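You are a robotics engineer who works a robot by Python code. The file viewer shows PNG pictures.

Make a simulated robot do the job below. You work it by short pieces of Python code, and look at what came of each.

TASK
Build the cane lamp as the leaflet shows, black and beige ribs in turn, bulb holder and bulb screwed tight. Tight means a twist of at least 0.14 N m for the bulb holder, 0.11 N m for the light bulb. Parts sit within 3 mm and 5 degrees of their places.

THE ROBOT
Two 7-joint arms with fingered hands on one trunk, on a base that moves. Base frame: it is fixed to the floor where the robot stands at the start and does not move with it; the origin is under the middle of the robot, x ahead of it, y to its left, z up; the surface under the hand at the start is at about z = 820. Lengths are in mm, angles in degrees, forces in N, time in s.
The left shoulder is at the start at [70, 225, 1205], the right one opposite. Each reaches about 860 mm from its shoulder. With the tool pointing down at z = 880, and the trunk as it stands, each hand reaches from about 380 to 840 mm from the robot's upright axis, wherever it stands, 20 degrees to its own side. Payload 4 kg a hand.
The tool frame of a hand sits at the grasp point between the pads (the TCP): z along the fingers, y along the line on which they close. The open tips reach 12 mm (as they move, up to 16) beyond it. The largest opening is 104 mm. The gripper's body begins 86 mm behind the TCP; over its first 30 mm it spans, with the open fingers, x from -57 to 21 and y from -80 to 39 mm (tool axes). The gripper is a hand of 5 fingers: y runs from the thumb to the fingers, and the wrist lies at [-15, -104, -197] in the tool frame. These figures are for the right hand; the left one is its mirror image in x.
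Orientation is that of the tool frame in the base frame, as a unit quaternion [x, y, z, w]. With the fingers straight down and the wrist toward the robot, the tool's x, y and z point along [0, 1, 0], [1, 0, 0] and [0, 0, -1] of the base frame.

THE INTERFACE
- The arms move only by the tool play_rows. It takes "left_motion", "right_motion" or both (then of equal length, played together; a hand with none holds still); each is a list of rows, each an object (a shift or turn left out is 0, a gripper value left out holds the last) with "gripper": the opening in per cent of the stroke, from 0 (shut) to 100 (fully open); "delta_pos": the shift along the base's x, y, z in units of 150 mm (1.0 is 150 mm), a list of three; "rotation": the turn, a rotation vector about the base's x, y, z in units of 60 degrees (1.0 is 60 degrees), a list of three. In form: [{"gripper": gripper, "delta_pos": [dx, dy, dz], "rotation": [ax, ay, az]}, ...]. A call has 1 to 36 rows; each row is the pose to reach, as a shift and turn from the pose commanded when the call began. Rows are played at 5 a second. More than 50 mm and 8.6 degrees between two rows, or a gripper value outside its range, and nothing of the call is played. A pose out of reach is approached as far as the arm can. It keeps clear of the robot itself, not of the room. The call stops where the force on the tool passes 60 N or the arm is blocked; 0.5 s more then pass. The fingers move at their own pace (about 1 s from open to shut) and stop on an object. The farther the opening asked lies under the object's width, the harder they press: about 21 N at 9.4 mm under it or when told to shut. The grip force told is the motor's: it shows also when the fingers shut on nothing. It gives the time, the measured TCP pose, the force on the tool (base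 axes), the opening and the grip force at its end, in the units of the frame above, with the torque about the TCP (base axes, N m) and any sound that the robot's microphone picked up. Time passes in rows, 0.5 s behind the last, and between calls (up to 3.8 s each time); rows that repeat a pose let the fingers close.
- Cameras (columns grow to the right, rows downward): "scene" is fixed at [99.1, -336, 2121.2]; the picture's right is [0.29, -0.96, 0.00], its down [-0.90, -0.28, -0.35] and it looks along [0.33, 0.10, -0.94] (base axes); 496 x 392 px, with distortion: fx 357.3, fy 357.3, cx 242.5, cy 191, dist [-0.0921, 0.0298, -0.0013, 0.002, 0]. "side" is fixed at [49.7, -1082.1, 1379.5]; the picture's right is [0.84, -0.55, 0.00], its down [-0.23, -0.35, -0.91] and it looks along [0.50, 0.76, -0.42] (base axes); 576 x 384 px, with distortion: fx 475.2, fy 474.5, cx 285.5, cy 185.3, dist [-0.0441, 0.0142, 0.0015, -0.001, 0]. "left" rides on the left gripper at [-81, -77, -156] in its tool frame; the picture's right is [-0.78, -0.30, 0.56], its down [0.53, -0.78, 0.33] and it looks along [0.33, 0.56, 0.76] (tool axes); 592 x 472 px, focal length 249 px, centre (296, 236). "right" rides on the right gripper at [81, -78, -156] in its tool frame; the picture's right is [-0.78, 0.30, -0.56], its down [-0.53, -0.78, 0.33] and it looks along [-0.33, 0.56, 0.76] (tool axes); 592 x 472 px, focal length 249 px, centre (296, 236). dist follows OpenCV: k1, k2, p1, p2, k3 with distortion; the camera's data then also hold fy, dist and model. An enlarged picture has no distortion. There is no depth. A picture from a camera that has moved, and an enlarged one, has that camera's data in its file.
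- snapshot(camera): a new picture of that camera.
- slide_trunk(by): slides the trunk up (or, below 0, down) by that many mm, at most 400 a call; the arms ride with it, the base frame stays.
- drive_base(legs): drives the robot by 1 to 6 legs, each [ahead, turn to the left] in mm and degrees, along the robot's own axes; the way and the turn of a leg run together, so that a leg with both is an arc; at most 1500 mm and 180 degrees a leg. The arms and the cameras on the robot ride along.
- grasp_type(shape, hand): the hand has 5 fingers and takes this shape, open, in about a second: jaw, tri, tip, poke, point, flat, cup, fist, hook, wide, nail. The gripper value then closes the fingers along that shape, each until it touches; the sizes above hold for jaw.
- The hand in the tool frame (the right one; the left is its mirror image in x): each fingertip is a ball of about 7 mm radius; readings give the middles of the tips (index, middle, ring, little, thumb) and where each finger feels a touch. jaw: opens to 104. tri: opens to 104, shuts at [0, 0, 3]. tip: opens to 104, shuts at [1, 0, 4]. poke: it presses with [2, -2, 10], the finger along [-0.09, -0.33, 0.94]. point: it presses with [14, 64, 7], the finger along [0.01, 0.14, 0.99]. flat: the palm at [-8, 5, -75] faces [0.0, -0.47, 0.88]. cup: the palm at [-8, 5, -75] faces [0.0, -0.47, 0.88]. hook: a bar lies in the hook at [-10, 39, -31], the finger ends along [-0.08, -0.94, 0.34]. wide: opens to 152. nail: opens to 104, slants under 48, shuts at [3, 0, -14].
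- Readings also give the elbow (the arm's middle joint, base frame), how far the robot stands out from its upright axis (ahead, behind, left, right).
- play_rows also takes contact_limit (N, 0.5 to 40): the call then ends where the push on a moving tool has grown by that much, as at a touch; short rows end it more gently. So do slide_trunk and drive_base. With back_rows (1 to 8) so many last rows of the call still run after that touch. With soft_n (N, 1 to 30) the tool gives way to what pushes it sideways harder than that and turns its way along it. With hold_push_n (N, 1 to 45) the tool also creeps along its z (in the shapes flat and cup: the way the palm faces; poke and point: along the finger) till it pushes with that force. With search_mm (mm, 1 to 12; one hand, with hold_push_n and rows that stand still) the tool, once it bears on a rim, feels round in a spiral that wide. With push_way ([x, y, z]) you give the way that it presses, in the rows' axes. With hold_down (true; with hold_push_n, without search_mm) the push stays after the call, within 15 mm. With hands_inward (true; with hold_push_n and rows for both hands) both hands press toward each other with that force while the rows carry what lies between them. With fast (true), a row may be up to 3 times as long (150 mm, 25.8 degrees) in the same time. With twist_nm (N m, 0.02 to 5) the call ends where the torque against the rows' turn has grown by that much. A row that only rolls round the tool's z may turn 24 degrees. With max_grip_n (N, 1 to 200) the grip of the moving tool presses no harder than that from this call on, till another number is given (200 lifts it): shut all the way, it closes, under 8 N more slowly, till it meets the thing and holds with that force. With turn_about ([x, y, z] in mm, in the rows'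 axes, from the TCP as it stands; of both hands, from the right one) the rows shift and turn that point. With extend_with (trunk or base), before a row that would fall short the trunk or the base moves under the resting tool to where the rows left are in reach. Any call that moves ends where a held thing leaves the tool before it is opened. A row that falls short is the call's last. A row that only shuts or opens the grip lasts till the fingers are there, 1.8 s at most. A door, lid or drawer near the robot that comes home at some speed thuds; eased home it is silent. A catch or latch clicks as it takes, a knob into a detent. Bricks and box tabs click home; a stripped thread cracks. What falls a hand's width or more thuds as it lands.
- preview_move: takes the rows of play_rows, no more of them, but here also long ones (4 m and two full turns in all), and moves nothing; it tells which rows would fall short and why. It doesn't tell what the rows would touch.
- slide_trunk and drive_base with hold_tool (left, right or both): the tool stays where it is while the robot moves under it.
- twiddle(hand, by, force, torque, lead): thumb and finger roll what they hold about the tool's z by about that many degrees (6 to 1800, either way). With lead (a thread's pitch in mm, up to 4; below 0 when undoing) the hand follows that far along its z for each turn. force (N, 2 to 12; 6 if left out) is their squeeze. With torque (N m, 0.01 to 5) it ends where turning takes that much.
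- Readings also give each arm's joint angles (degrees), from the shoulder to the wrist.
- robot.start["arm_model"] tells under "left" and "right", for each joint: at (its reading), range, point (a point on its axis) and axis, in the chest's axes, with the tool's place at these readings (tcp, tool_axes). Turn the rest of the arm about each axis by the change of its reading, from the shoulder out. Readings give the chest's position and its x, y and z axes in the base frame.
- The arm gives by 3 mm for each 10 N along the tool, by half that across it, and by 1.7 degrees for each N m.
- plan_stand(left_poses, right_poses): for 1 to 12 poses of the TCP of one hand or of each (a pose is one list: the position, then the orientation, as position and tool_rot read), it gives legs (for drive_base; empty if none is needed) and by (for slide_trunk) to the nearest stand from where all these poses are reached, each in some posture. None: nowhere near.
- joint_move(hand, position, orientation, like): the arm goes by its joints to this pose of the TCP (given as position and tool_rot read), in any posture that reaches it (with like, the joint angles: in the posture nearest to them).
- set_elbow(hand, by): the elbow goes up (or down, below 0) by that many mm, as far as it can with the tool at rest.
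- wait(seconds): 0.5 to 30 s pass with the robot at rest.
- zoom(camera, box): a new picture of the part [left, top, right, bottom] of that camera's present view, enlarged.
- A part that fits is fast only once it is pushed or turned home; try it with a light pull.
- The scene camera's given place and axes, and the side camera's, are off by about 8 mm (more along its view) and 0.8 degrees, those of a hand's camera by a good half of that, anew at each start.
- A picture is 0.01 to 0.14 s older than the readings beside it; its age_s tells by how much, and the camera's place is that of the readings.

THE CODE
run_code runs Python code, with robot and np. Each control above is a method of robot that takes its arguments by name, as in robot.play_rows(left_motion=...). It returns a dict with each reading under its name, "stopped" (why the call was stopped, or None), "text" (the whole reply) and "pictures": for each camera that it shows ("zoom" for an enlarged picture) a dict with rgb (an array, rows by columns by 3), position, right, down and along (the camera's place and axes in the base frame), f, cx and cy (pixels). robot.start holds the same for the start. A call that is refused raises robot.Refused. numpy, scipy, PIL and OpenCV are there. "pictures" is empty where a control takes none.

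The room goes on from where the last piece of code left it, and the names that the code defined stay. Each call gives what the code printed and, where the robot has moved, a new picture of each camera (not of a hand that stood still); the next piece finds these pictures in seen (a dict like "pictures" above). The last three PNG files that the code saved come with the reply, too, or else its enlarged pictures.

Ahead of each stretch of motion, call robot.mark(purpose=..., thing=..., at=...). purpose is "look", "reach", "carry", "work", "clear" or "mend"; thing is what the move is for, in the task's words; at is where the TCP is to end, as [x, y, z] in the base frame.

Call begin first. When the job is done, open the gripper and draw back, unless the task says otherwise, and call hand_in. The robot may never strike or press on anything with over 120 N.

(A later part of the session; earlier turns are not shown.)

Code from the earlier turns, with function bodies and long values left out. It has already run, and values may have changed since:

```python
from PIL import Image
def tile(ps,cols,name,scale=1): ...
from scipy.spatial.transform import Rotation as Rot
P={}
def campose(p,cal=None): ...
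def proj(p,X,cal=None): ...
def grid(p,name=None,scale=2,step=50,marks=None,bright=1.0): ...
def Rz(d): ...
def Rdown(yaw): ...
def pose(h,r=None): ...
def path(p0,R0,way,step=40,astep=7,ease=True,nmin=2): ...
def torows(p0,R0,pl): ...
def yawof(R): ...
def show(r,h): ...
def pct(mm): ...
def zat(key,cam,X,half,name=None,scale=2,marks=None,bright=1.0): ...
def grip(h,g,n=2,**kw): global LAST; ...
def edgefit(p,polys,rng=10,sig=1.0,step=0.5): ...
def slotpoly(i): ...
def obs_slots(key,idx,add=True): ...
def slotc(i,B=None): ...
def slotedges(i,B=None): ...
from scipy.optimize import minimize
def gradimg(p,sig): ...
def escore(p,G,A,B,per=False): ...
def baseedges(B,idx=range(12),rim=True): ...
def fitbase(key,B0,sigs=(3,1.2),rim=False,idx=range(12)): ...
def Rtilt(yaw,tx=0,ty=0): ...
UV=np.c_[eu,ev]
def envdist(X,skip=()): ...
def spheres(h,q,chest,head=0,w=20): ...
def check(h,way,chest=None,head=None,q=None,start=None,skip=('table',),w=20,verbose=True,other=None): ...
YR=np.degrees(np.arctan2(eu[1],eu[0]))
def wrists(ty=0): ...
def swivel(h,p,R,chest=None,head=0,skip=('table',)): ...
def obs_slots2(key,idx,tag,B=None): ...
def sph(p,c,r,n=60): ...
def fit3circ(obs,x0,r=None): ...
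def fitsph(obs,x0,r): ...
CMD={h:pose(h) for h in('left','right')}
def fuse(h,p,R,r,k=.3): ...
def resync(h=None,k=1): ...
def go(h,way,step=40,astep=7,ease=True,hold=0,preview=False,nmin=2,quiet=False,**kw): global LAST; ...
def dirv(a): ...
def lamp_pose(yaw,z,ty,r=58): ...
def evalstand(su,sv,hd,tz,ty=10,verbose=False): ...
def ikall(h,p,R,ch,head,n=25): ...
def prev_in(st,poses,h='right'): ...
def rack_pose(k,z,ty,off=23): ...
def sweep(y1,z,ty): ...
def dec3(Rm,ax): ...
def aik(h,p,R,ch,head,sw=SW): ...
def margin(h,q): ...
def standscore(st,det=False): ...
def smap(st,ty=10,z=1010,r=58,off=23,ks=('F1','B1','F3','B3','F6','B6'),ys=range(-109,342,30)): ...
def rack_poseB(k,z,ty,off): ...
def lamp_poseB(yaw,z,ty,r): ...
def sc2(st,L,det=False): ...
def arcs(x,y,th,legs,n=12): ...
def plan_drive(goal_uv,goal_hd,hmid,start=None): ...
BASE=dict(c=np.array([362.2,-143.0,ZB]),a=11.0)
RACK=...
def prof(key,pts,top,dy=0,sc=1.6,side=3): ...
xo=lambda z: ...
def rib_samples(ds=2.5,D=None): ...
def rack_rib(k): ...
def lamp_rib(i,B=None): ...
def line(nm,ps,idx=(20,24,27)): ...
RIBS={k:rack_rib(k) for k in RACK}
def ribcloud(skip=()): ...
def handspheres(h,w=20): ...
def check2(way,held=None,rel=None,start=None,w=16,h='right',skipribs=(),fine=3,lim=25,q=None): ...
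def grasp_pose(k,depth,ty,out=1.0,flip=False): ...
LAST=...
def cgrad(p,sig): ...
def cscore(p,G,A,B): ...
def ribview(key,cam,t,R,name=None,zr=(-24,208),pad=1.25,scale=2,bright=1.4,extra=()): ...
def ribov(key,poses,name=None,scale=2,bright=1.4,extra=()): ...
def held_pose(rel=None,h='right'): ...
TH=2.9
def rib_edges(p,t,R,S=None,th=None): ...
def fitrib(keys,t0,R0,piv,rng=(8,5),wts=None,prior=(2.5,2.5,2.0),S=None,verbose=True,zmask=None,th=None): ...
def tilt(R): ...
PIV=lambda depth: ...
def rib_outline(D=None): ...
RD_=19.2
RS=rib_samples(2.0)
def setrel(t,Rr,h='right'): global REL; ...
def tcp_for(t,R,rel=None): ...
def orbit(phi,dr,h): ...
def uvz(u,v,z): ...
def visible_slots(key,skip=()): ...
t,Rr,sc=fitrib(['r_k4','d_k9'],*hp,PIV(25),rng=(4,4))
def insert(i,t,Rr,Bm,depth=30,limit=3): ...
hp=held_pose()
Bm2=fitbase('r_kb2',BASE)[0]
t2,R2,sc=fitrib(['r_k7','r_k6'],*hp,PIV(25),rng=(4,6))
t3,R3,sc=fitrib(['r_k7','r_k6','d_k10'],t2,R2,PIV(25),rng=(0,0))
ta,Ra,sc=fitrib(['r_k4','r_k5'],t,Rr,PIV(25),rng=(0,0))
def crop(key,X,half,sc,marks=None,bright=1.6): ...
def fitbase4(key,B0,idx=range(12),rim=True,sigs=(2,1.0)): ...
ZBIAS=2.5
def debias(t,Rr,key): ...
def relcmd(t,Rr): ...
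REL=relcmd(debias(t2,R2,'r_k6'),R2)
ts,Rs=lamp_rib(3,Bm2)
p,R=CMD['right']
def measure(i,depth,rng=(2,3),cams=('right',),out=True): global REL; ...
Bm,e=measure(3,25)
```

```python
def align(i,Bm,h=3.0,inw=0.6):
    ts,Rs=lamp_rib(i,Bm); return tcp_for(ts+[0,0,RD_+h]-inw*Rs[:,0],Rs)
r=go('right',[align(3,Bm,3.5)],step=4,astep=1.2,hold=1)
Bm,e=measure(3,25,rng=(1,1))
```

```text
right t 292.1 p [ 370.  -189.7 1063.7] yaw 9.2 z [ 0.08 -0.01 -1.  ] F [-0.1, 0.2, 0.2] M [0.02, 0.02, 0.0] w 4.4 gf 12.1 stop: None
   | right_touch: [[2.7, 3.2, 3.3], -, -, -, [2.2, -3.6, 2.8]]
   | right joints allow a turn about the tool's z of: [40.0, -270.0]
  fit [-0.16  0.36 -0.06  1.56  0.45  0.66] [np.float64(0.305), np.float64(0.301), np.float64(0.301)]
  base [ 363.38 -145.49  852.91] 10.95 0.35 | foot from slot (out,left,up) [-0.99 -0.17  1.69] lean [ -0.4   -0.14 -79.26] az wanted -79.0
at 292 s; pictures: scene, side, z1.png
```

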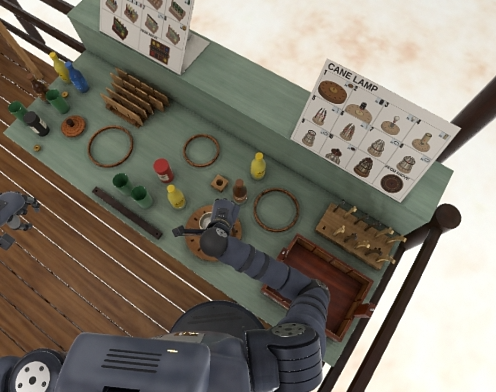

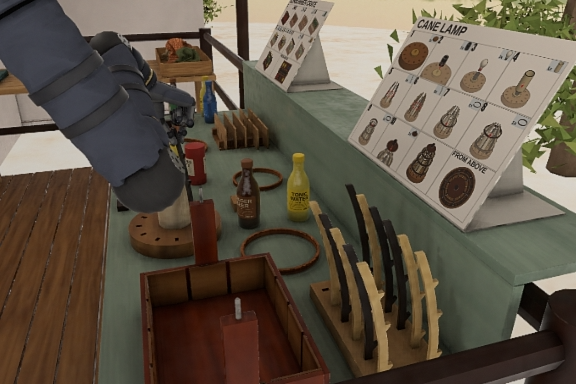

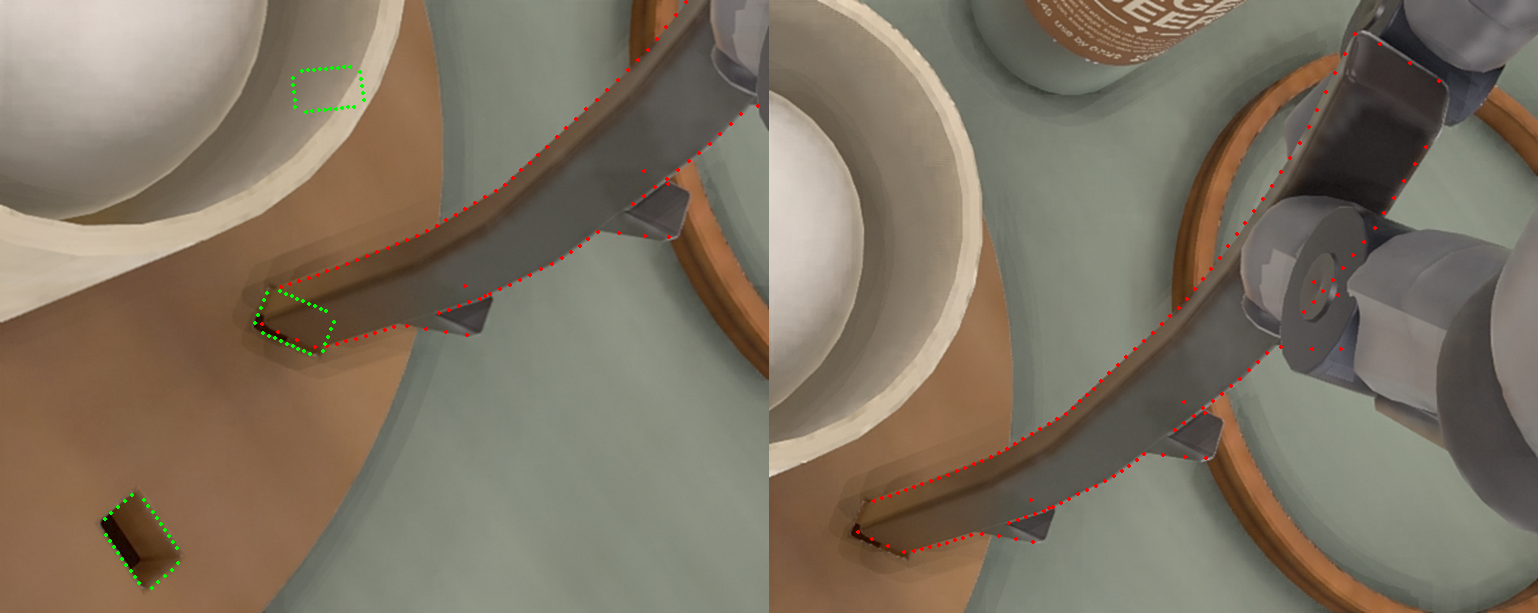

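```python
robot.mark(purpose='carry',thing='black rib',at=[370,-190,1038])
def push(e,depth=28,limit=3,dxy=(0,0,0)):
    p,R=CMD['right']; r=go('right',[(p+dxy+[0,0,-e[2]],R),(p+dxy+[0,0,-e[2]-depth],R)],step=3,ease=False,contact_limit=limit)
    d=p[2]-CMD['right'][0][2]-e[2]; print('  foot is %.1f mm into the slot'%d); return r,d
r,d=push(e)
t_,R_=lamp_rib(3,Bm); t_=t_+[0,0,RD_-d]
ribview('m2','right',t_,R_,zr=(-24,100),pad=1.3); ribview('m3','side',t_,R_,pad=1.2); tile([ribov('m2',[(t_,R_)],None,1.3,1.5),ribov('m3',[(t_,R_)],None,1.3,1.5)],2,'z1.png')
```

```text
right t 293.4 p [ 370.  -188.  1060.3] yaw 9.2 z [ 0.08 -0.01 -1.  ] F [-0.1, 0.3, 1.7] M [0.0, 0.02, 0.02] w 2.1 gf 12.1 stop: stopped in row 4 (right hand): the force on the tool changed by as much as was asked; the commanded pose now lies on the row's line, as far along as the tool got
   | right_touch: [[1.6, 3.9, 4.0], -, -, -, [1.0, -3.6, 2.6]]
   | right joints allow a turn about the tool's z of: [40.0, -270.0]
   | stopped in row 4 (right hand): the force on the tool changed by as much as was asked; the commanded pose now lies on the row's line, as far along as the tool got
  foot is 1.1 mm into the slot
at 293 s; pictures: scene, right, side, z1.png
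```

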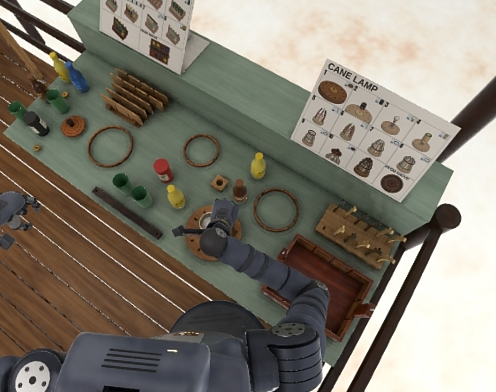

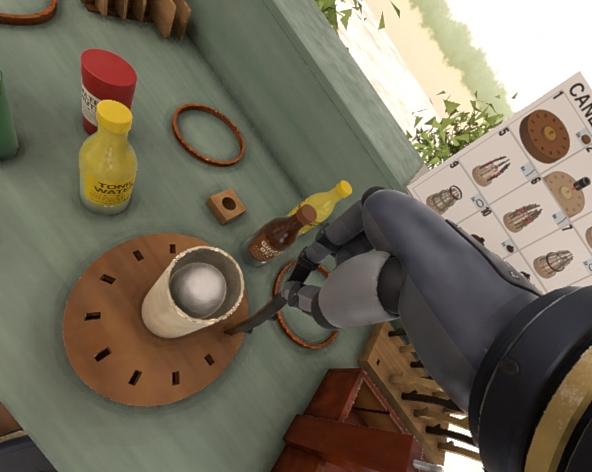

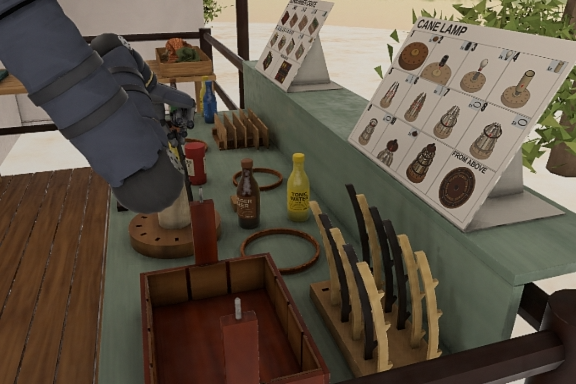

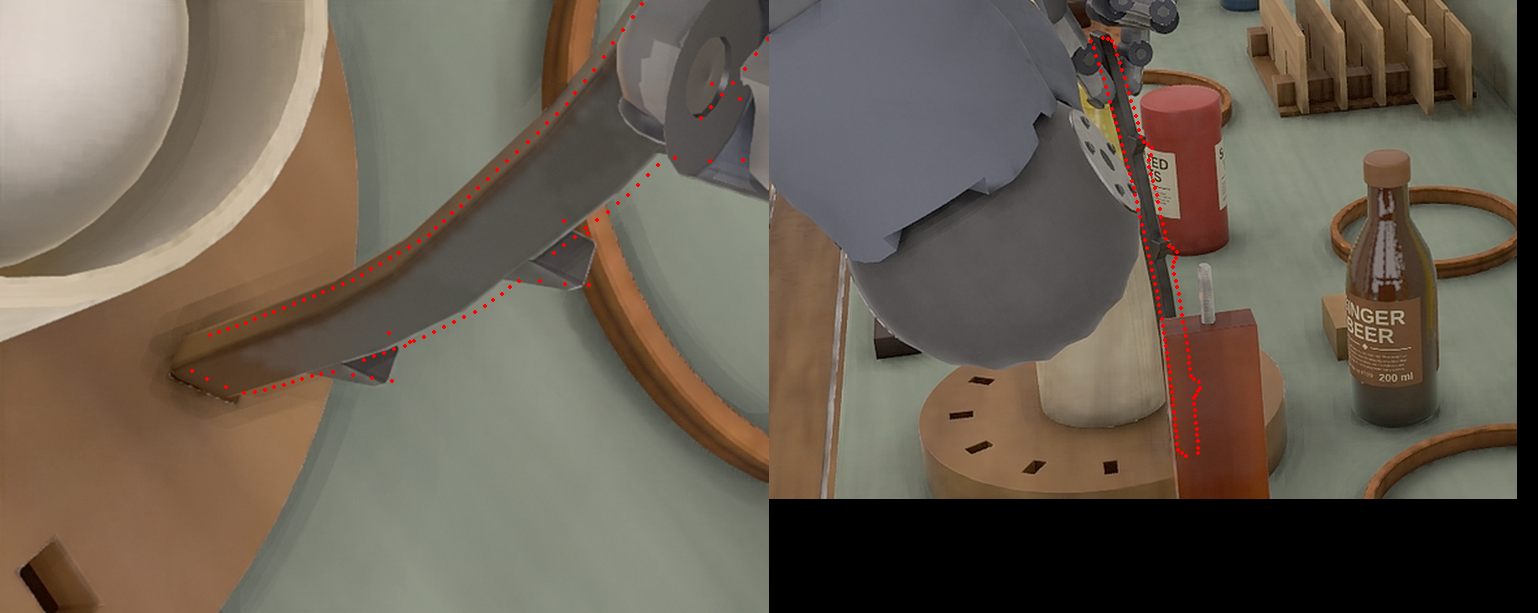

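```python
zat('mb','right',BASE['c'],120); Bm=fitbase('mb',BASE,rim=True)[0]; print(Bm)
zat('mf','right',slotc(3,Bm),30); se=baseedges(Bm,[3],False)[0]
tile([grid(P['mf'],None,1.5,bright=1.7),grid(P['mf'],None,1.5,bright=1.7,marks=[proj(P['mf'],se)])],2,'z1.png'); print(P['mf']['f'])
zat('mf2','scene',slotc(3,Bm),42,'z2.png',2,marks=[se],bright=1.6);
```

```text
{'c': array([ 361.43, -144.1 ,  852.91]), 'a': np.float64(10.985308712947944)}
2449.0
at 293 s; pictures: z1.png, z2.png
```

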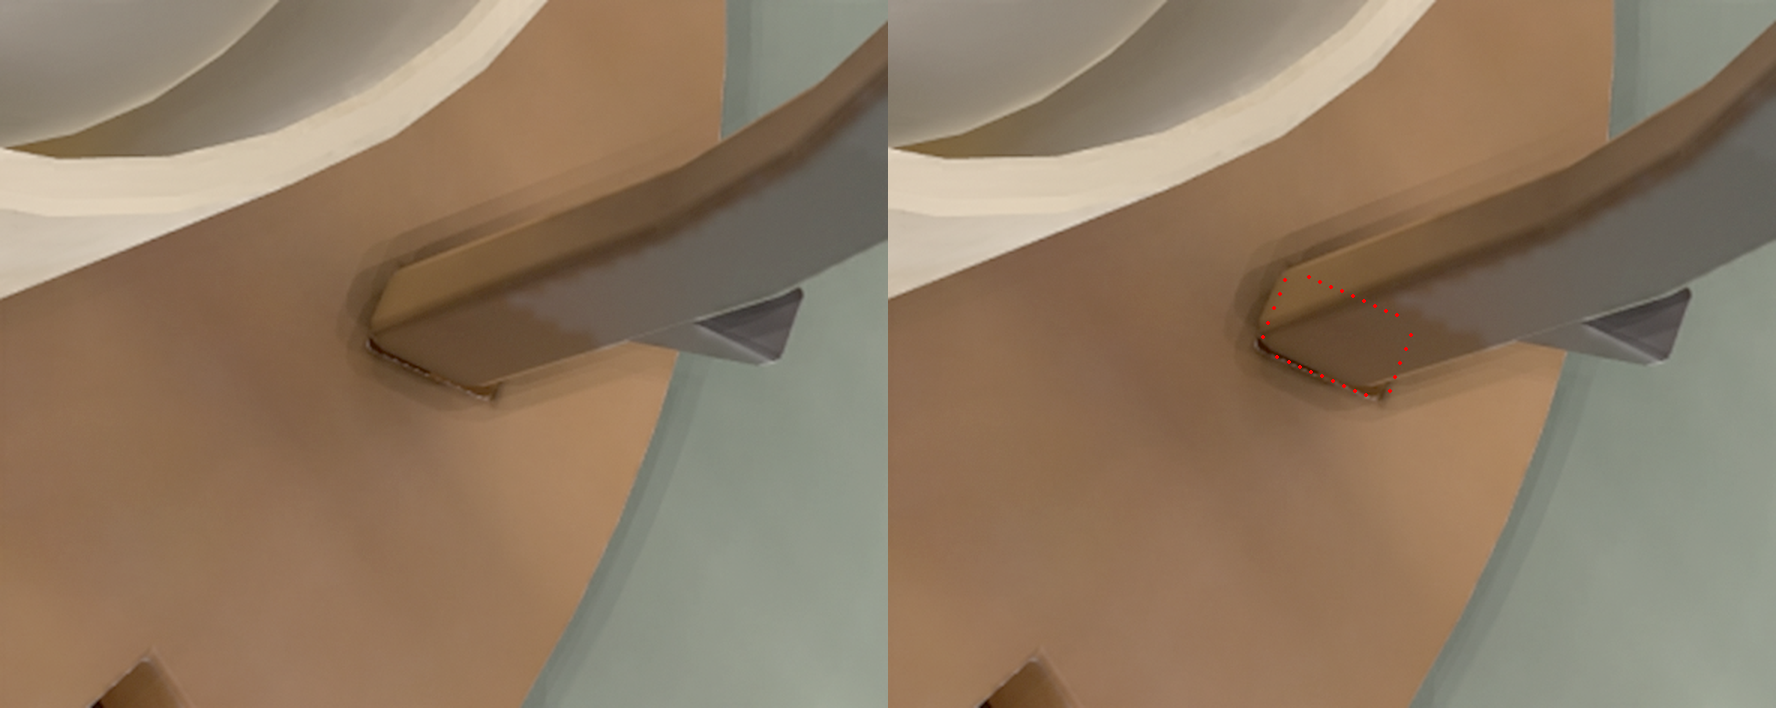

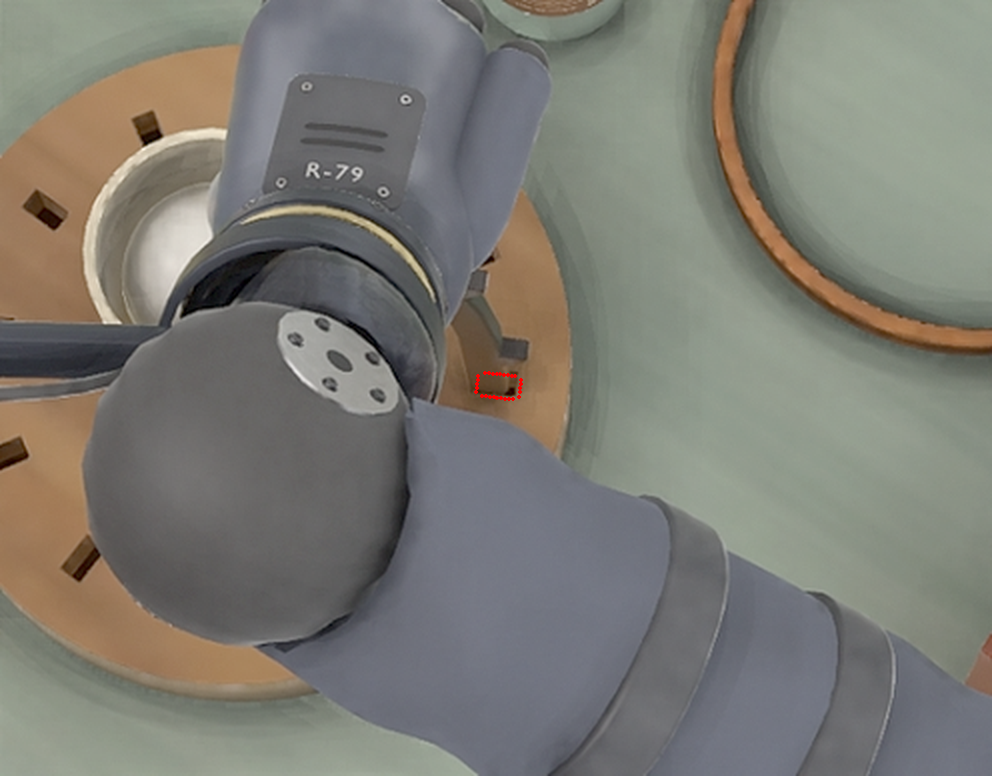

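```python
robot.mark(purpose='mend',thing='black rib',at=[370,-190,1038])
p,R=CMD['right']; Rs=lamp_rib(3,Bm)[1]; d=1.0*Rs[:,0]-0.3*Rs[:,1]
r=go('right',[(p+[0,0,2.5],R),(p+d+[0,0,2.8],R)],step=2.5,ease=False,hold=1)
Bm,e=measure(3,25,rng=(1,1),out=False)
def footpic(i,Bm,name='z2.png'):
    zat('mf','right',slotc(i,Bm),30); se=baseedges(Bm,[i],False)[0]; a=grid(P['mf'],None,2,bright=1.7); b=grid(P['mf'],None,2,bright=1.7,marks=[proj(P['mf'],se)])
    tile([a[170:770,290:890],b[170:770,290:890]],2,name)
footpic(3,Bm)
```

```text
right t 294.0 p [ 370.4 -190.8 1062.5] yaw 9.2 z [ 0.08 -0.01 -1.  ] F [-0.1, -0.2, -0.8] M [-0.01, -0.02, 0.03] w 1.7 gf 11.5 stop: None
   | right_touch: [[2.4, 3.7, 3.8], -, -, -, [1.1, -3.3, 3.0]]
   | right joints allow a turn about the tool's z of: [40.0, -270.0]
  fit [ 0.99 -1.04 -0.31 -0.57 -0.52  0.1 ] [np.float64(0.31), np.float64(0.31), np.float64(0.255)]
  base [ 362.39 -144.78  852.91] 10.96 0.35 | foot from slot (out,left,up) [ 4.43  4.06 -0.25] lean [  0.52   0.89 -79.74] az wanted -79.0
at 294 s; pictures: scene, side, z2.png
```

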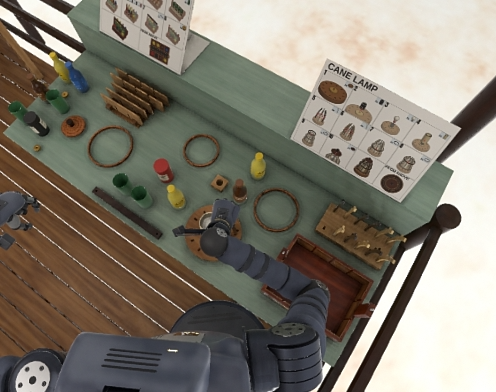

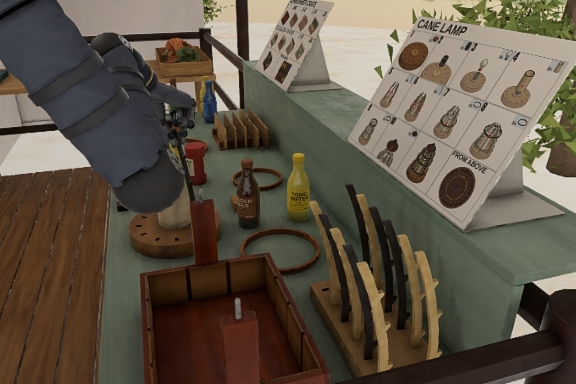

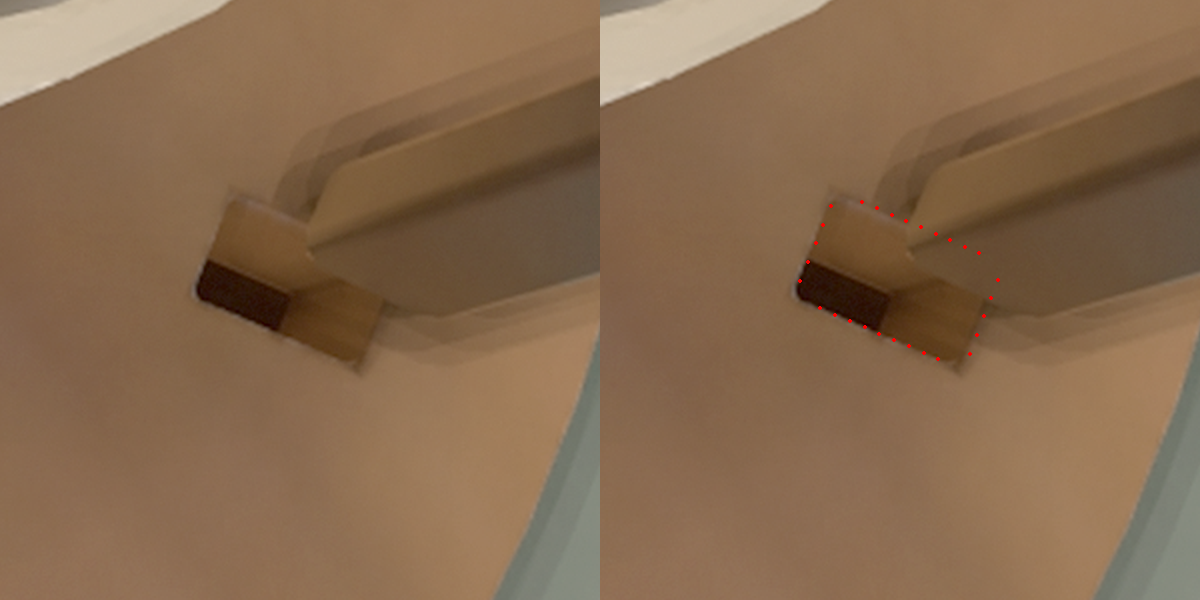

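```python
p,R=CMD['right']
r=go('right',[(p+[0,0,2],R),align(3,Bm,3.0,0)],step=3,astep=1,ease=False,hold=1)
Bm,e=measure(3,25,rng=(1,1),out=False); footpic(3,Bm)
```

```text
right t 294.8 p [ 366.9 -188.1 1065.6] yaw 9.9 z [ 0.07 -0.01 -1.  ] F [-0.4, -0.2, -0.4] M [-0.01, 0.02, 0.01] w 1.7 gf 11.7 stop: None
   | right_touch: [[2.1, 3.7, 3.8], -, -, -, [0.6, -2.3, 2.2]]
   | right joints allow a turn about the tool's z of: [40.0, -260.0]
  fit [ 0.06  0.47 -0.97 -0.06 -0.28  0.6 ] [np.float64(0.306), np.float64(0.305), np.float64(0.301)]
  base [ 361.42 -144.38  852.91] 11.01 0.36 | foot from slot (out,left,up) [-0.18  0.33  0.55] lean [ -0.43   0.04 -80.  ] az wanted -79.0
at 295 s; pictures: scene, right, side, z2.png
```

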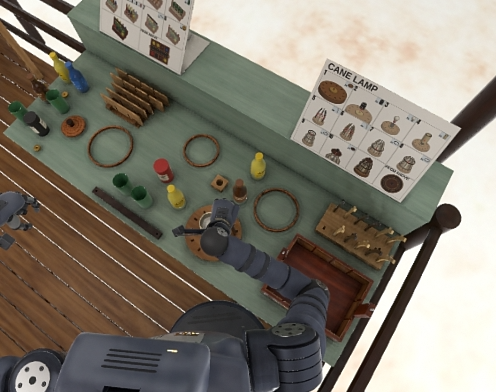

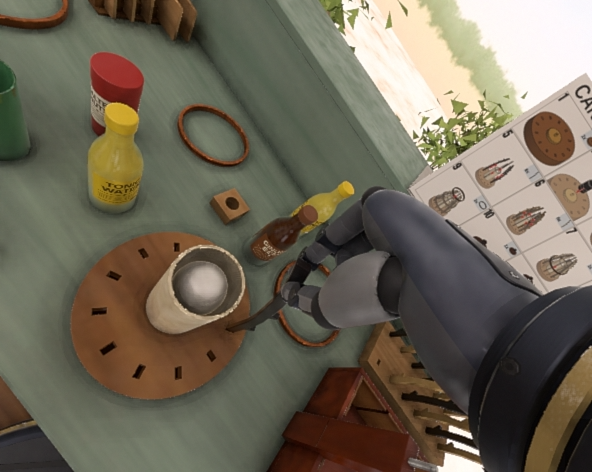

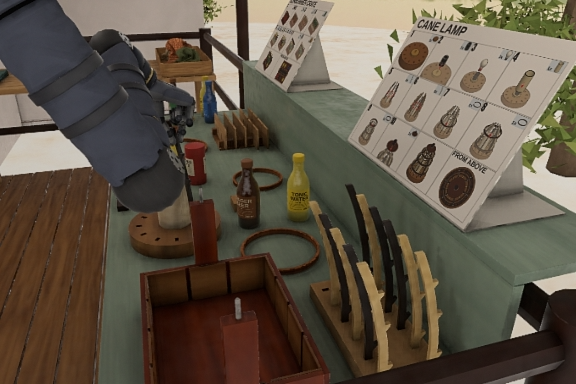

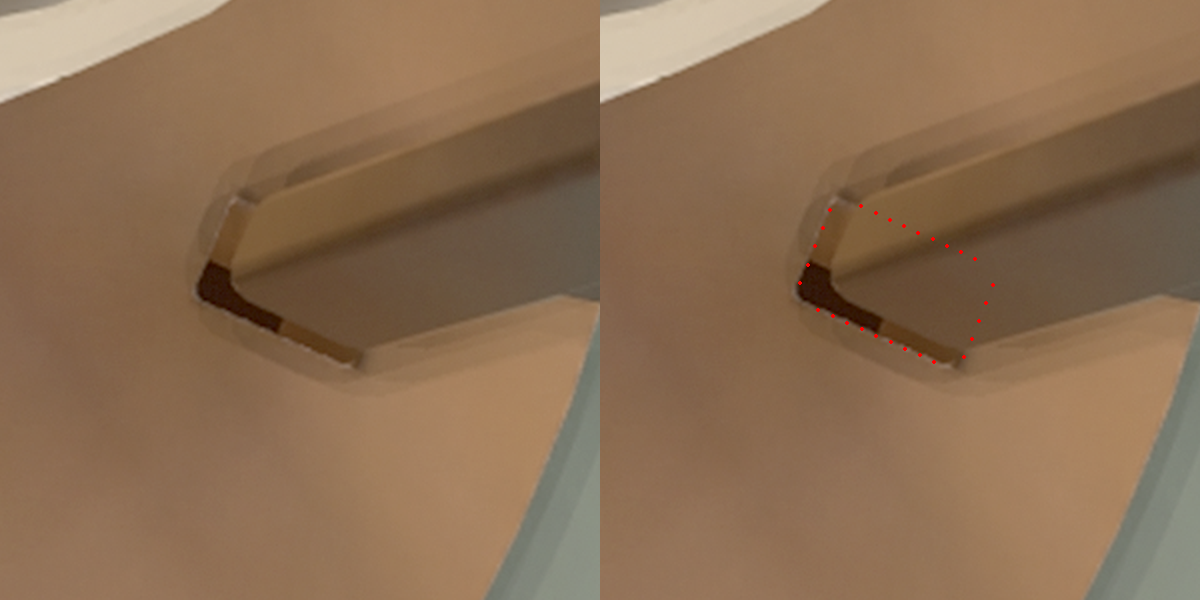

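```python
def rib_edges(p,t,R,S=None,th=None):
    A,T,N=S or RS; c=(campose(p)[1]-t)@R; s=np.sign(c[1]); front=((c-A)*N).sum(1)>0; th=th or TH
    B=A.copy(); B[:,1]=np.where(front,-s,s)*th; B2=B+.5*T
    o=ROUT; k=(o[:,1]>=A[:,2].min()-2)&(o[:,1]<=A[:,2].max()+2); e=np.roll(o,-1,0)-o; n=np.c_[e[:,1],-e[:,0]]; fr=((c[[0,2]]-o)*n).sum(1)>0
    cv=np.roll(e,1,0)[:,0]*e[:,1]-np.roll(e,1,0)[:,1]*e[:,0]; ends=(o[:,1]<-10)|(o[:,1]>205)|(o[:,0]>xo(o[:,1])+5)
    cs=o[(fr!=np.roll(fr,1))&(cv>0)&k&ends]
    if len(cs):
        ys=np.array([-1.8,-.6,.6,1.8]); X=np.array([[a,y,z] for a,z in cs for y in ys]); B=np.r_[B,X]; B2=np.r_[B2,X+[0,.5,0]]
    return B@R.T+t,B2@R.T+t
ROUT=rib_outline()
p,R=CMD['right']; hp=(p+R@REL[0],R@REL[1])
t,Rr,sc=fitrib(['m1','m2'],*hp,PIV(25),rng=(0.5,0.5)); ts,Rs=lamp_rib(3,Bm); print((t-RD_*Rr[:,2]-ts)@Rs)
fine=rib_samples(.7)
a=grid(P['mf'],None,3,bright=1.7,marks=[proj(P['mf'],rib_edges(P['mf'],t,Rr,fine)[0])]); Image.fromarray(a[300:1100,500:1700]).save('z1.png')
```

```text
fit [-0.08  0.07 -0.33 -0.1   0.21  1.17] [np.float64(0.293)]
[-0.51  0.05  1.68]
at 295 s; pictures: z1.png
```

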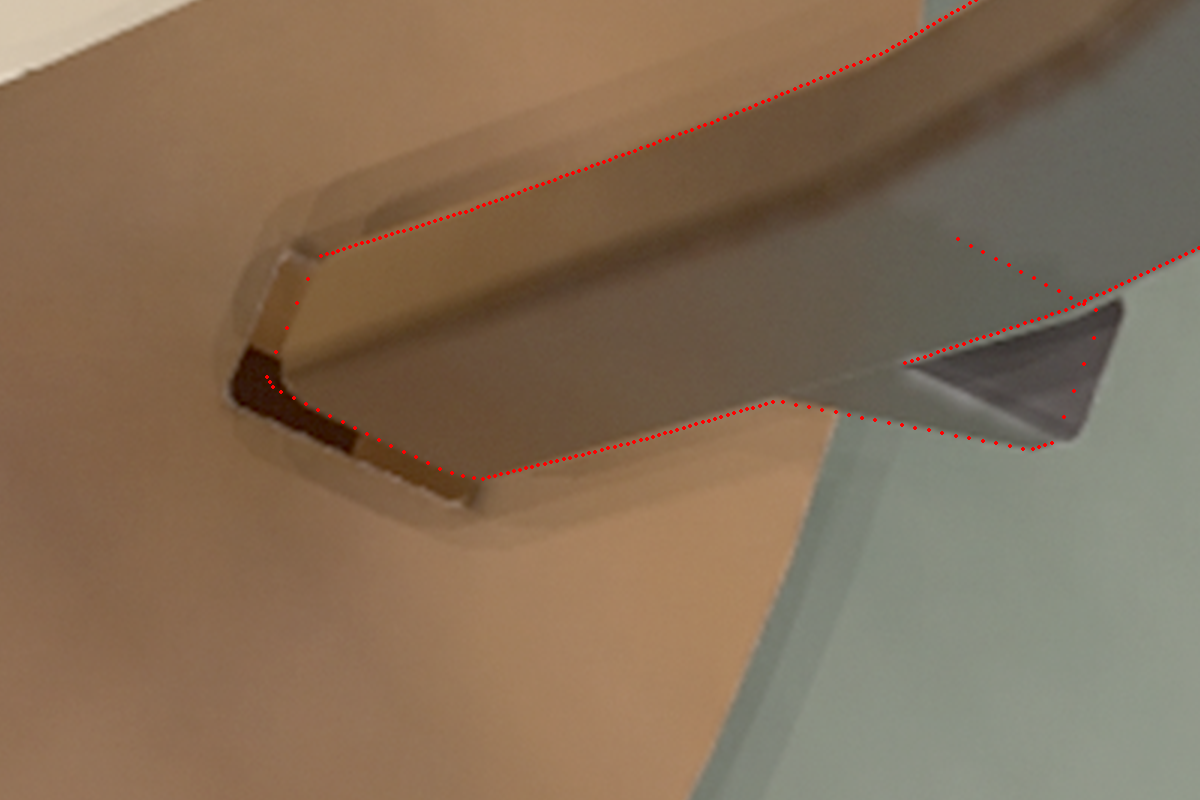

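```python
robot.mark(purpose='carry',thing='black rib',at=[370,-190,1038])
def push(i,Bm,eray,h,depth=28,limit=3,over=3.0,fix=None):
    """eray: (out,left) miss of the foot along the line of sight; h: its true height over the slot"""
    p,R=CMD['right']; ts,Rs=lamp_rib(i,Bm); c=campose(P['m2'])[1]; d=(ts-c)/abs((ts-c)[2]); cor=-(eray[0]*Rs[:,0]+eray[1]*Rs[:,1]); dz=np.array([0,0,-1.])
    p1=p+cor; p2=p1+d*(h+over); p3=p1+d*h+dz*(over+6); p4=p1+d*h+dz*depth
    pl=[(p1,R,None)]*(2 if np.linalg.norm(cor)>.7 else 1); n=int(np.ceil((h+over)/1.6)); pl+=[(p1+(p2-p1)*(k+1)/n,R,None) for k in range(n)]
    pl+=[(p2+(p3-p2)*f,R,None) for f in(.5,1)]; n=int(np.ceil((depth-over-6)/3)); pl+=[(p3+(p4-p3)*(k+1)/n,R,None) for k in range(n)]
    r=play('right',pl,contact_limit=limit); dd=p[2]-CMD['right'][0][2]-h; print('  foot is about %.1f mm into the slot'%dd); return r,dd
def play(h,pl,**kw):
    global LAST
    p0,R0=CMD[h]; r=robot.play_rows(**{h+'_motion':torows(p0,R0,pl)},**kw); LAST=r
    if r['stopped']:
        pm,Rm=pose(h,r); pts=np.array([p0]+[o[0] for o in pl]); f=np.linspace(0,1,20)[:,None,None]; L=(pts[:-1]+f*(pts[1:]-pts[:-1])).reshape(-1,3)
        fuse(h,L[np.argmin(np.linalg.norm(L-pm,axis=1))],Rm,r)
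    else: fuse(h,pl[-1][0],pl[-1][1],r)
    show(r,h); return r
r,d=push(3,Bm,(0.15,0.4),3.3)
zat('mb','right',BASE['c'],120); Bm=fitbase('mb',BASE,rim=True)[0]; footpic(3,Bm)
```

```text
right t 298.1 p [ 368.9 -189.7 1040.4] yaw 9.9 z [ 0.07 -0.01 -1.  ] F [-0.3, 0.2, -0.4] M [-0.01, 0.0, -0.01] w 1.7 gf 11.8 stop: stopped in row 14 (right hand): the force on the tool changed by as much as was asked; the commanded pose now lies on the row's line, as far along as the tool got
   | right_touch: [[1.6, 3.9, 4.2], -, -, -, [1.0, -2.8, 2.8]]
   | right joints allow a turn about the tool's z of: [50.0, -260.0]
   | stopped in row 14 (right hand): the force on the tool changed by as much as was asked; the commanded pose now lies on the row's line, as far along as the tool got
  foot is about 22.6 mm into the slot
at 298 s; pictures: scene, right, side, z2.png
```

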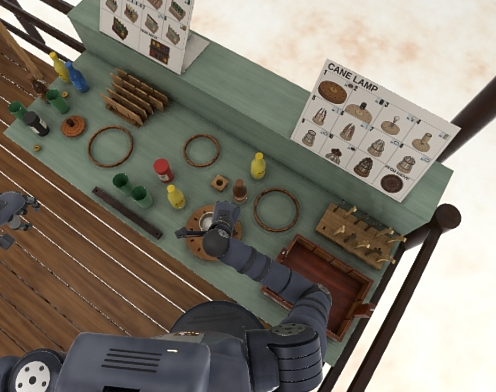

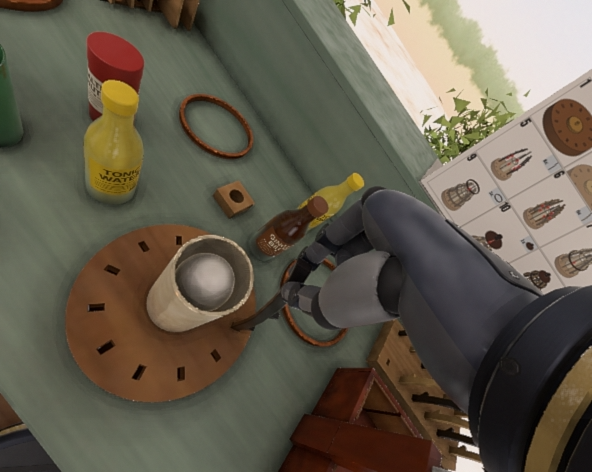

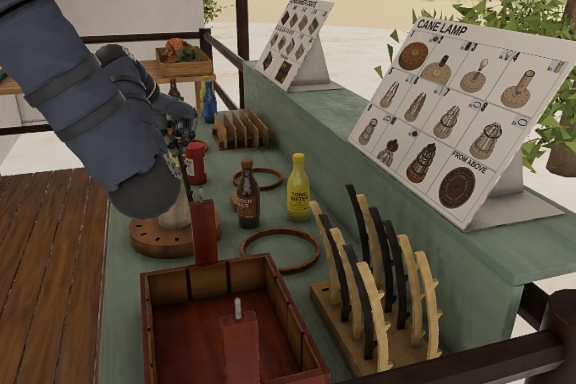

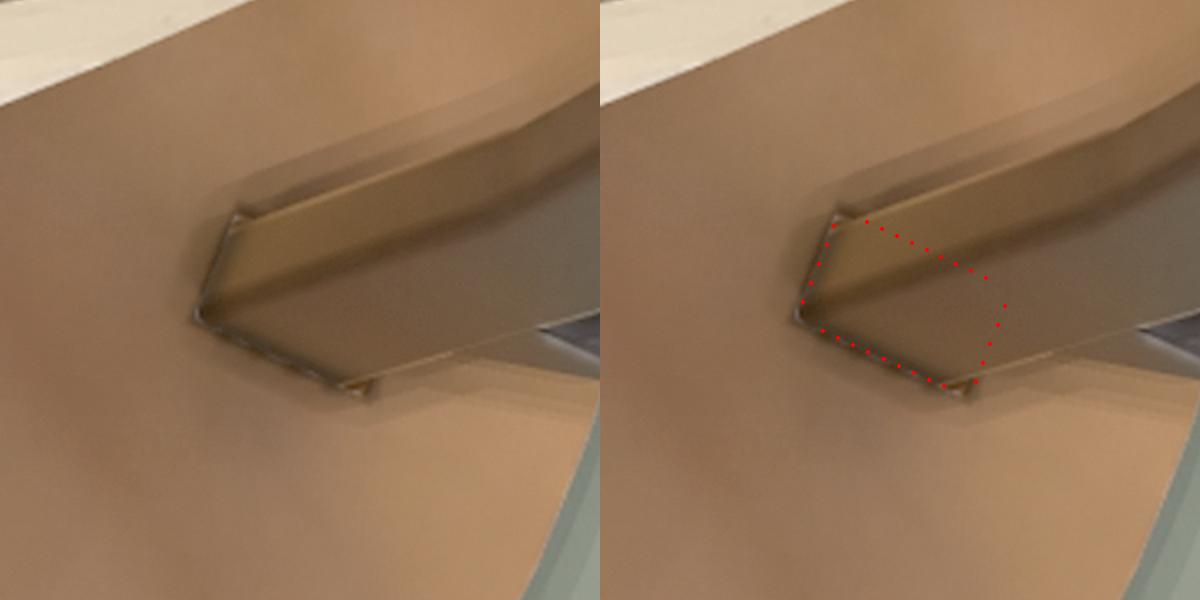

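```python
robot.mark(purpose='work',thing='black rib',at=[369,-190,1038])
p,R=CMD['right']; print(p)
r=go('right',[(p+[0,0,-6],R)],step=1,ease=False,contact_limit=8); print(CMD['right'][0])
t_,R_=lamp_rib(3,Bm); t_=t_+[0,0,-1]
ribview('m1','right',t_,R_,pad=1.3); ribview('m2','right',t_,R_,zr=(-24,30),pad=1.6); ribview('m3','side',t_,R_,pad=1.2)
t,Rr,sc=fitrib(['m1','m2','m3'],t_,R_,[0,0,0],rng=(2,2),zmask=lambda z:z>3,prior=(1,1,4)); print(t-t_,tilt(Rr))
tile([ribov('m1',[(t,Rr)],None,1.3,1.5),ribov('m3',[(t,Rr)],None,1.3,1.5)],2,'z1.png')
```

```text
[ 368.58 -189.15 1040.39]
right t 300.1 p [ 369.2 -189.5 1039.4] yaw 9.9 z [ 0.07 -0.01 -1.  ] F [-0.1, -0.4, 1.7] M [0.0, -0.05, 0.02] w 1.7 gf 12.1 stop: stopped in row 6 (right hand): the force on the tool changed by as much as was asked; the commanded pose now lies on the row's line, as far along as the tool got
   | right_touch: [[2.1, 2.4, 4.2], -, -, -, [0.5, -3.0, 3.1]]
   | right joints allow a turn about the tool's z of: [50.0, -260.0]
   | stopped in row 6 (right hand): the force on the tool changed by as much as was asked; the commanded pose now lies on the row's line, as far along as the tool got
[ 368.76 -189.25 1039.4 ]
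  fit [-0.41  0.22  0.49  0.9  -1.23  0.34] [np.float64(0.326), np.float64(0.322), np.float64(0.321)]
[-1.04 -1.12  0.34] [ -0.22  -0.41 -78.52]
at 300 s; pictures: scene, side, z1.png
```

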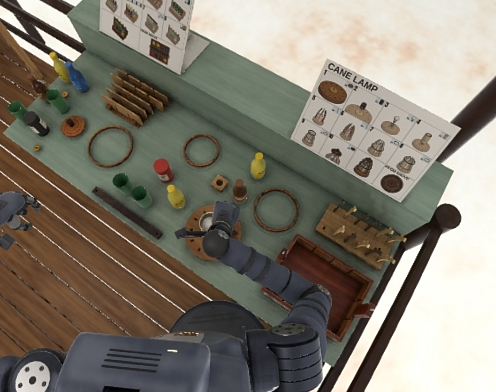

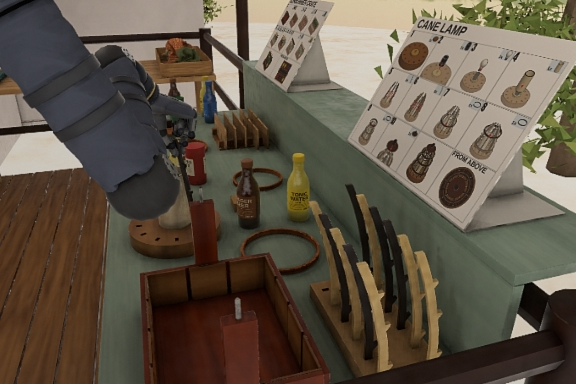

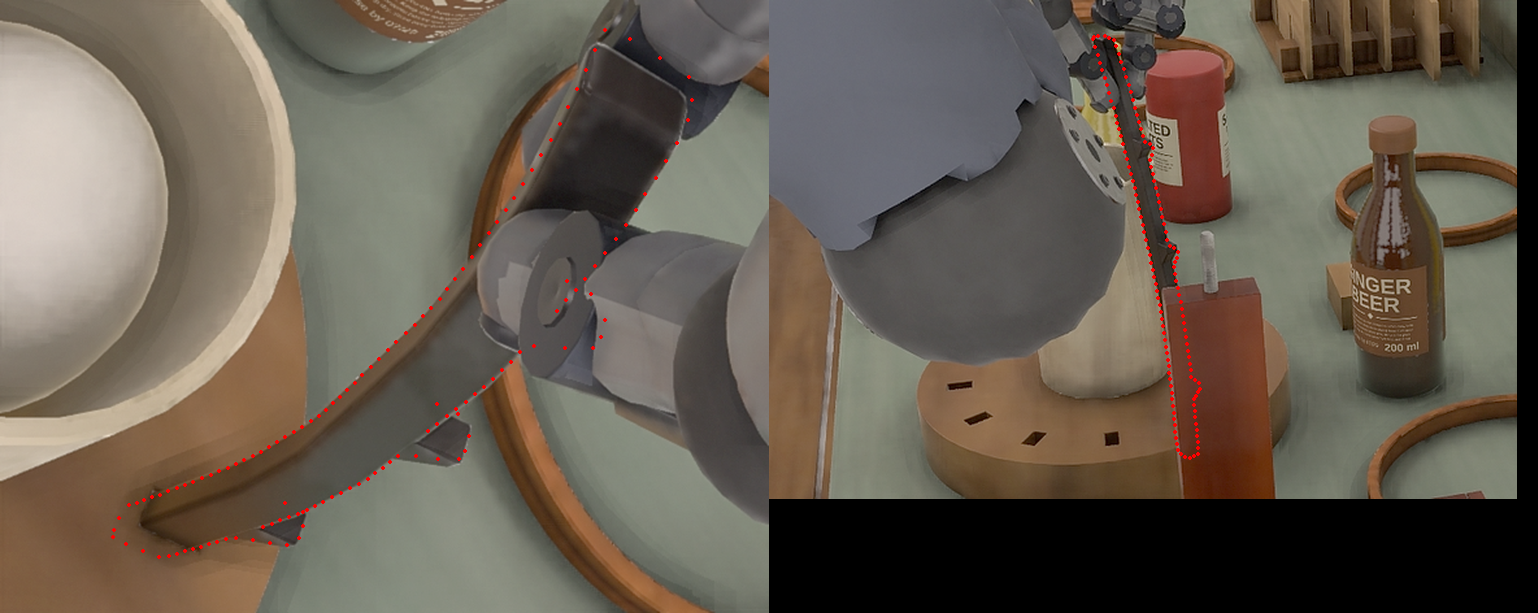

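```python
RD_=22.0; ZBIAS=0.0; RS=rib_samples(2.0); RC=rib_samples(5)[0]; ROUT=rib_outline()
RIBS['F1']=lamp_rib(3); SLOT={'F1':3}
def leave_way(i,G,z=1105,w=17):
    """from the released rib in slot i to 40 mm above the grasp pose G"""
    p,R=CMD['right']; o=dirv(BASE['a']-30*i); top=np.r_[(p+6*o)[:2],1078]; pre=np.r_[G[0][:2],1076]
    y0=YAW; y1=yawof(G[1]); n=max(2,int(np.ceil(abs(y1-y0)/60))); way=[(top,R,pct(w))]
    D0=Rdown(y0).T@R; D1=Rdown(y1).T@G[1]
    for f in np.arange(1,n+1)/(n+1):
        D=D0@Rot.from_rotvec(f*Rot.from_matrix(D0.T@D1).as_rotvec()).as_matrix(); g=min(1,max(0,(f-.1)/.85))
        way.append((np.r_[(top+g*(pre-top))[:2],z],Rdown(y0+f*(y1-y0))@D,pct(w)))
    return way+[(pre,G[1],pct(w))]
YAW=10.0; G=grasp_pose('F3',25,0,out=2.0); way=leave_way(3,G)
check2(way); go('right',way,preview=True)
robot.mark(purpose='clear',thing='black rib',at=way[0][0].tolist())
r=grip('right',pct(15),1)
robot.mark(purpose='reach',thing='black rib',at=G[0].tolist())
r=go('right',way); print(r['right_joint angles'])
def look_placed(k,cams=('scene','side'),name='z1.png'):
    t_,R_=lamp_rib(SLOT[k]); keys=[]
    for c in cams: ribview('p'+c,c,t_,R_,pad=1.3); keys.append('p'+c)
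    t,Rr,sc=fitrib(keys,t_,R_,[0,0,0],rng=(4,4),zmask=lambda z:z>3,prior=(.7,.7,2),verbose=False); print(k,'foot off',(t-t_).round(1),'lean',tilt(Rr),round(sc,2))
    tile([ribov(k_,[(t,Rr)],None,1.4,1.5) for k_ in keys],len(keys),name); return t,Rr
look_placed('F1');
```

```text
ik 0 [-27. 119. -36.  99.  24.  34.  50.] [((3.8, 'itip', '1/35'), 'hand-ribs')]
14 every row is in reach
right t 301.6 p [ 369.1 -190.  1038.8] yaw 9.9 z [ 0.06 -0.01 -1.  ] F [0.5, 0.6, -0.2] M [0.0, 0.02, 0.0] w 15.1 gf 0.0 stop: None
   | right_mean force: [-0.1, 0.04, 0.92]
   | right joints allow a turn about the tool's z of: [50.0, -260.0]
right t 305.1 p [ 441.5 -601.2 1074. ] yaw 73.7 z [-0. -0. -1.] F [0.4, -0.5, -0.4] M [-0.01, 0.0, 0.02] w 16.1 gf 0.0 stop: None
   | right joints allow a turn about the tool's z of: [200.0, -130.0]
[-40.3, 66.9, 34.7, 92.2, 106.8, -67.3, -70.3]
F1 foot off [0.1 0.2 0.6] lean [ -0.29   0.48 -79.46] 0.44
at 305 s; pictures: scene, right, side, z1.png
```

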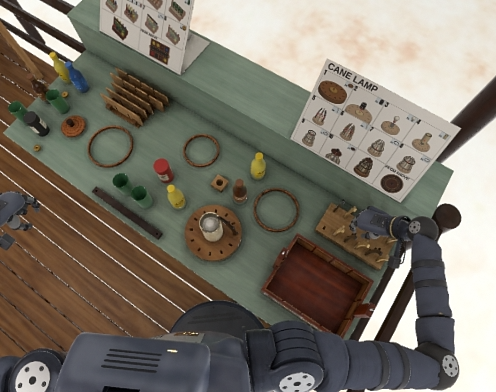

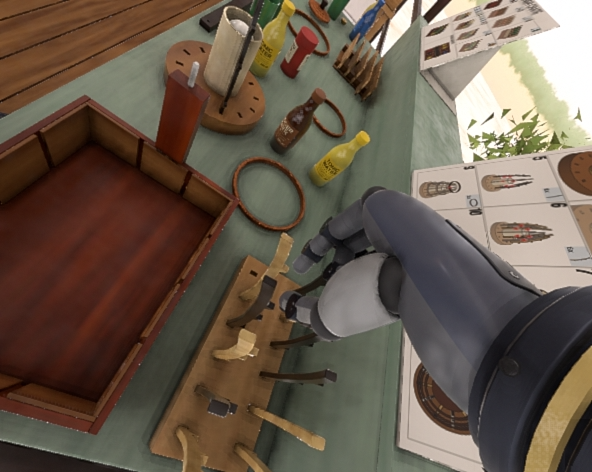

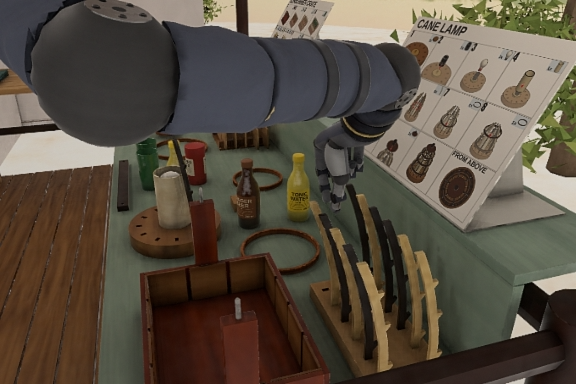

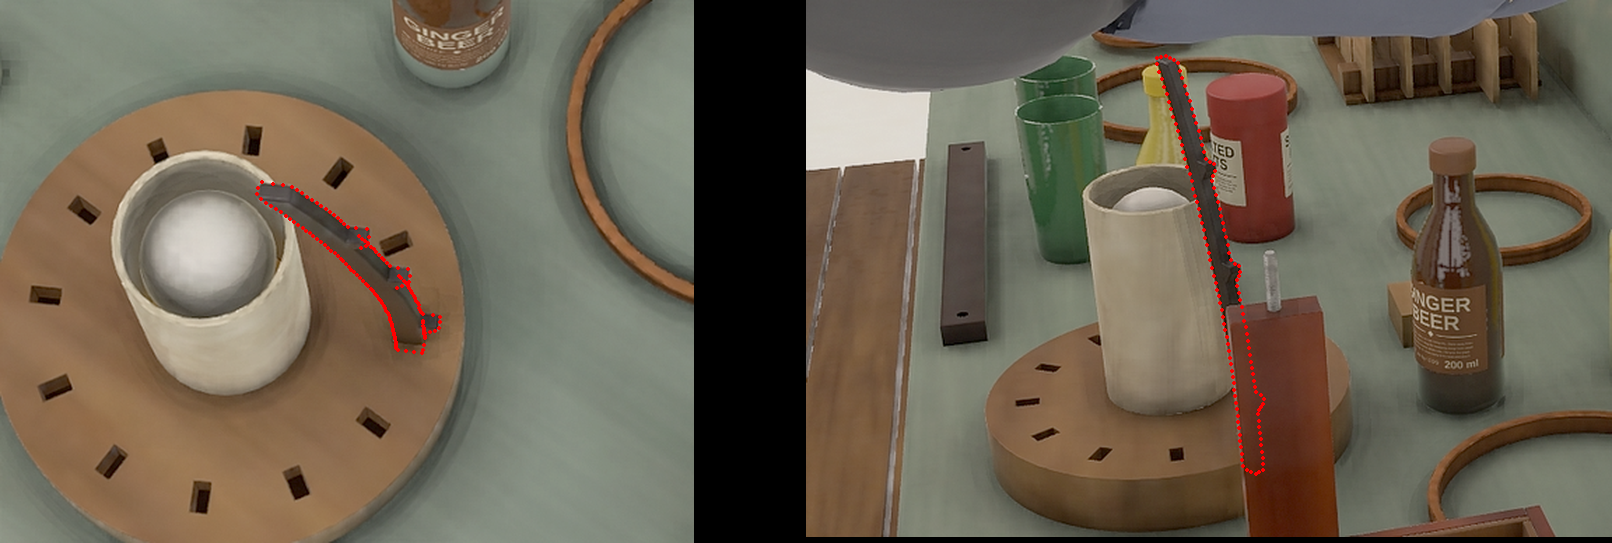

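```python
def look_rack(k,name='z1.png'):
    t_,R_=RIBS[k]; ribview('q1','right',t_,R_,pad=1.4)
    t,Rr,sc=fitrib(['q1'],t_,R_,[0,0,0],rng=(1,1),zmask=lambda z:z>3,prior=(1.5,1.5,.7),verbose=False)
    top=PIV(25); d=((t+Rr@top)-(t_+R_@top))@R_; print(' ',k,'pinch place off (out,left,up)',d.round(1),round(sc,2))
    if name: ribov('q1',[(t,Rr)],name,1.3,1.5)
    return d
def exit_way(k):
    u,v=RIBS[k][0]@UV; R=Rz(YR); row=k[0]; n=int(k[1]); inrack=[j for j in RACK if j not in SLOT and j!=k]
    left_free=not any(j[0]==row and int(j[1])<n for j in inrack)
    if left_free: return [(uvz(u,v-8,905),R),(uvz(u-8,min(v-60,325),945),R)]+([] if row=='F' else [(uvz(u-80,262,950),Rz(YR-4))])
    if row=='F': return [(uvz(u-8,v,925),R),(uvz(u-72,v-2,950),R),(uvz(u-78,v-50,952),R),(uvz(u-78,min(v-100,300),952),R)]
def orbit_way(i,hover=5,h=100,dr=25):
    phi=BASE['a']-30*i
    if phi<-125: phi+=360
    if phi>-45:
        L=[(uvz(545,205,950),Rz(-28))]+[orbit(a,dr,h) for a in np.linspace(-38,phi-8,max(2,int(np.ceil((phi+30)/30))+1))] if phi>-5 else [(uvz(545,205,950),Rz(-22)),orbit(phi-14,dr,h)]
    else:
        L=[(uvz(545,215,950),Rz(-35))]+([orbit(phi,dr+4,h-10)] if phi>-90 else [orbit(-75,dr+6,h),orbit(phi+7,dr,h-5)])
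    return L+[orbit(phi,5,62),orbit(phi,0,RD_+hover+12),orbit(phi,0,RD_+hover)]
REL0=(np.array([-26,-14.5,184.5]),REL[1])
look_rack('F3')
rw=exit_way('F3')+orbit_way(9); way=[tcp_for(*w,REL0) for w in rw]
check2(way,'F3',REL0,start=tcp_for(RIBS['F3'][0]+[0,0,32],RIBS['F3'][1],REL0)); print(len(path(*CMD['right'],way,40,8.2)))
go('right',way,preview=True,step=49,astep=8.4);
```

```text
F3 pinch place off (out,left,up) [-1.3 -1.4  0.1] 0.33
  ik 0 [  74.   10.  -87.   61.  113.  -99. -116.] [((17.8, '', '12/101'), 'rib-ribs'), ((22.8, '', '101/101'), 'rib-ltube')]
33
35 every row is in reach
at 305 s; pictures: scene, side, z1.png
```

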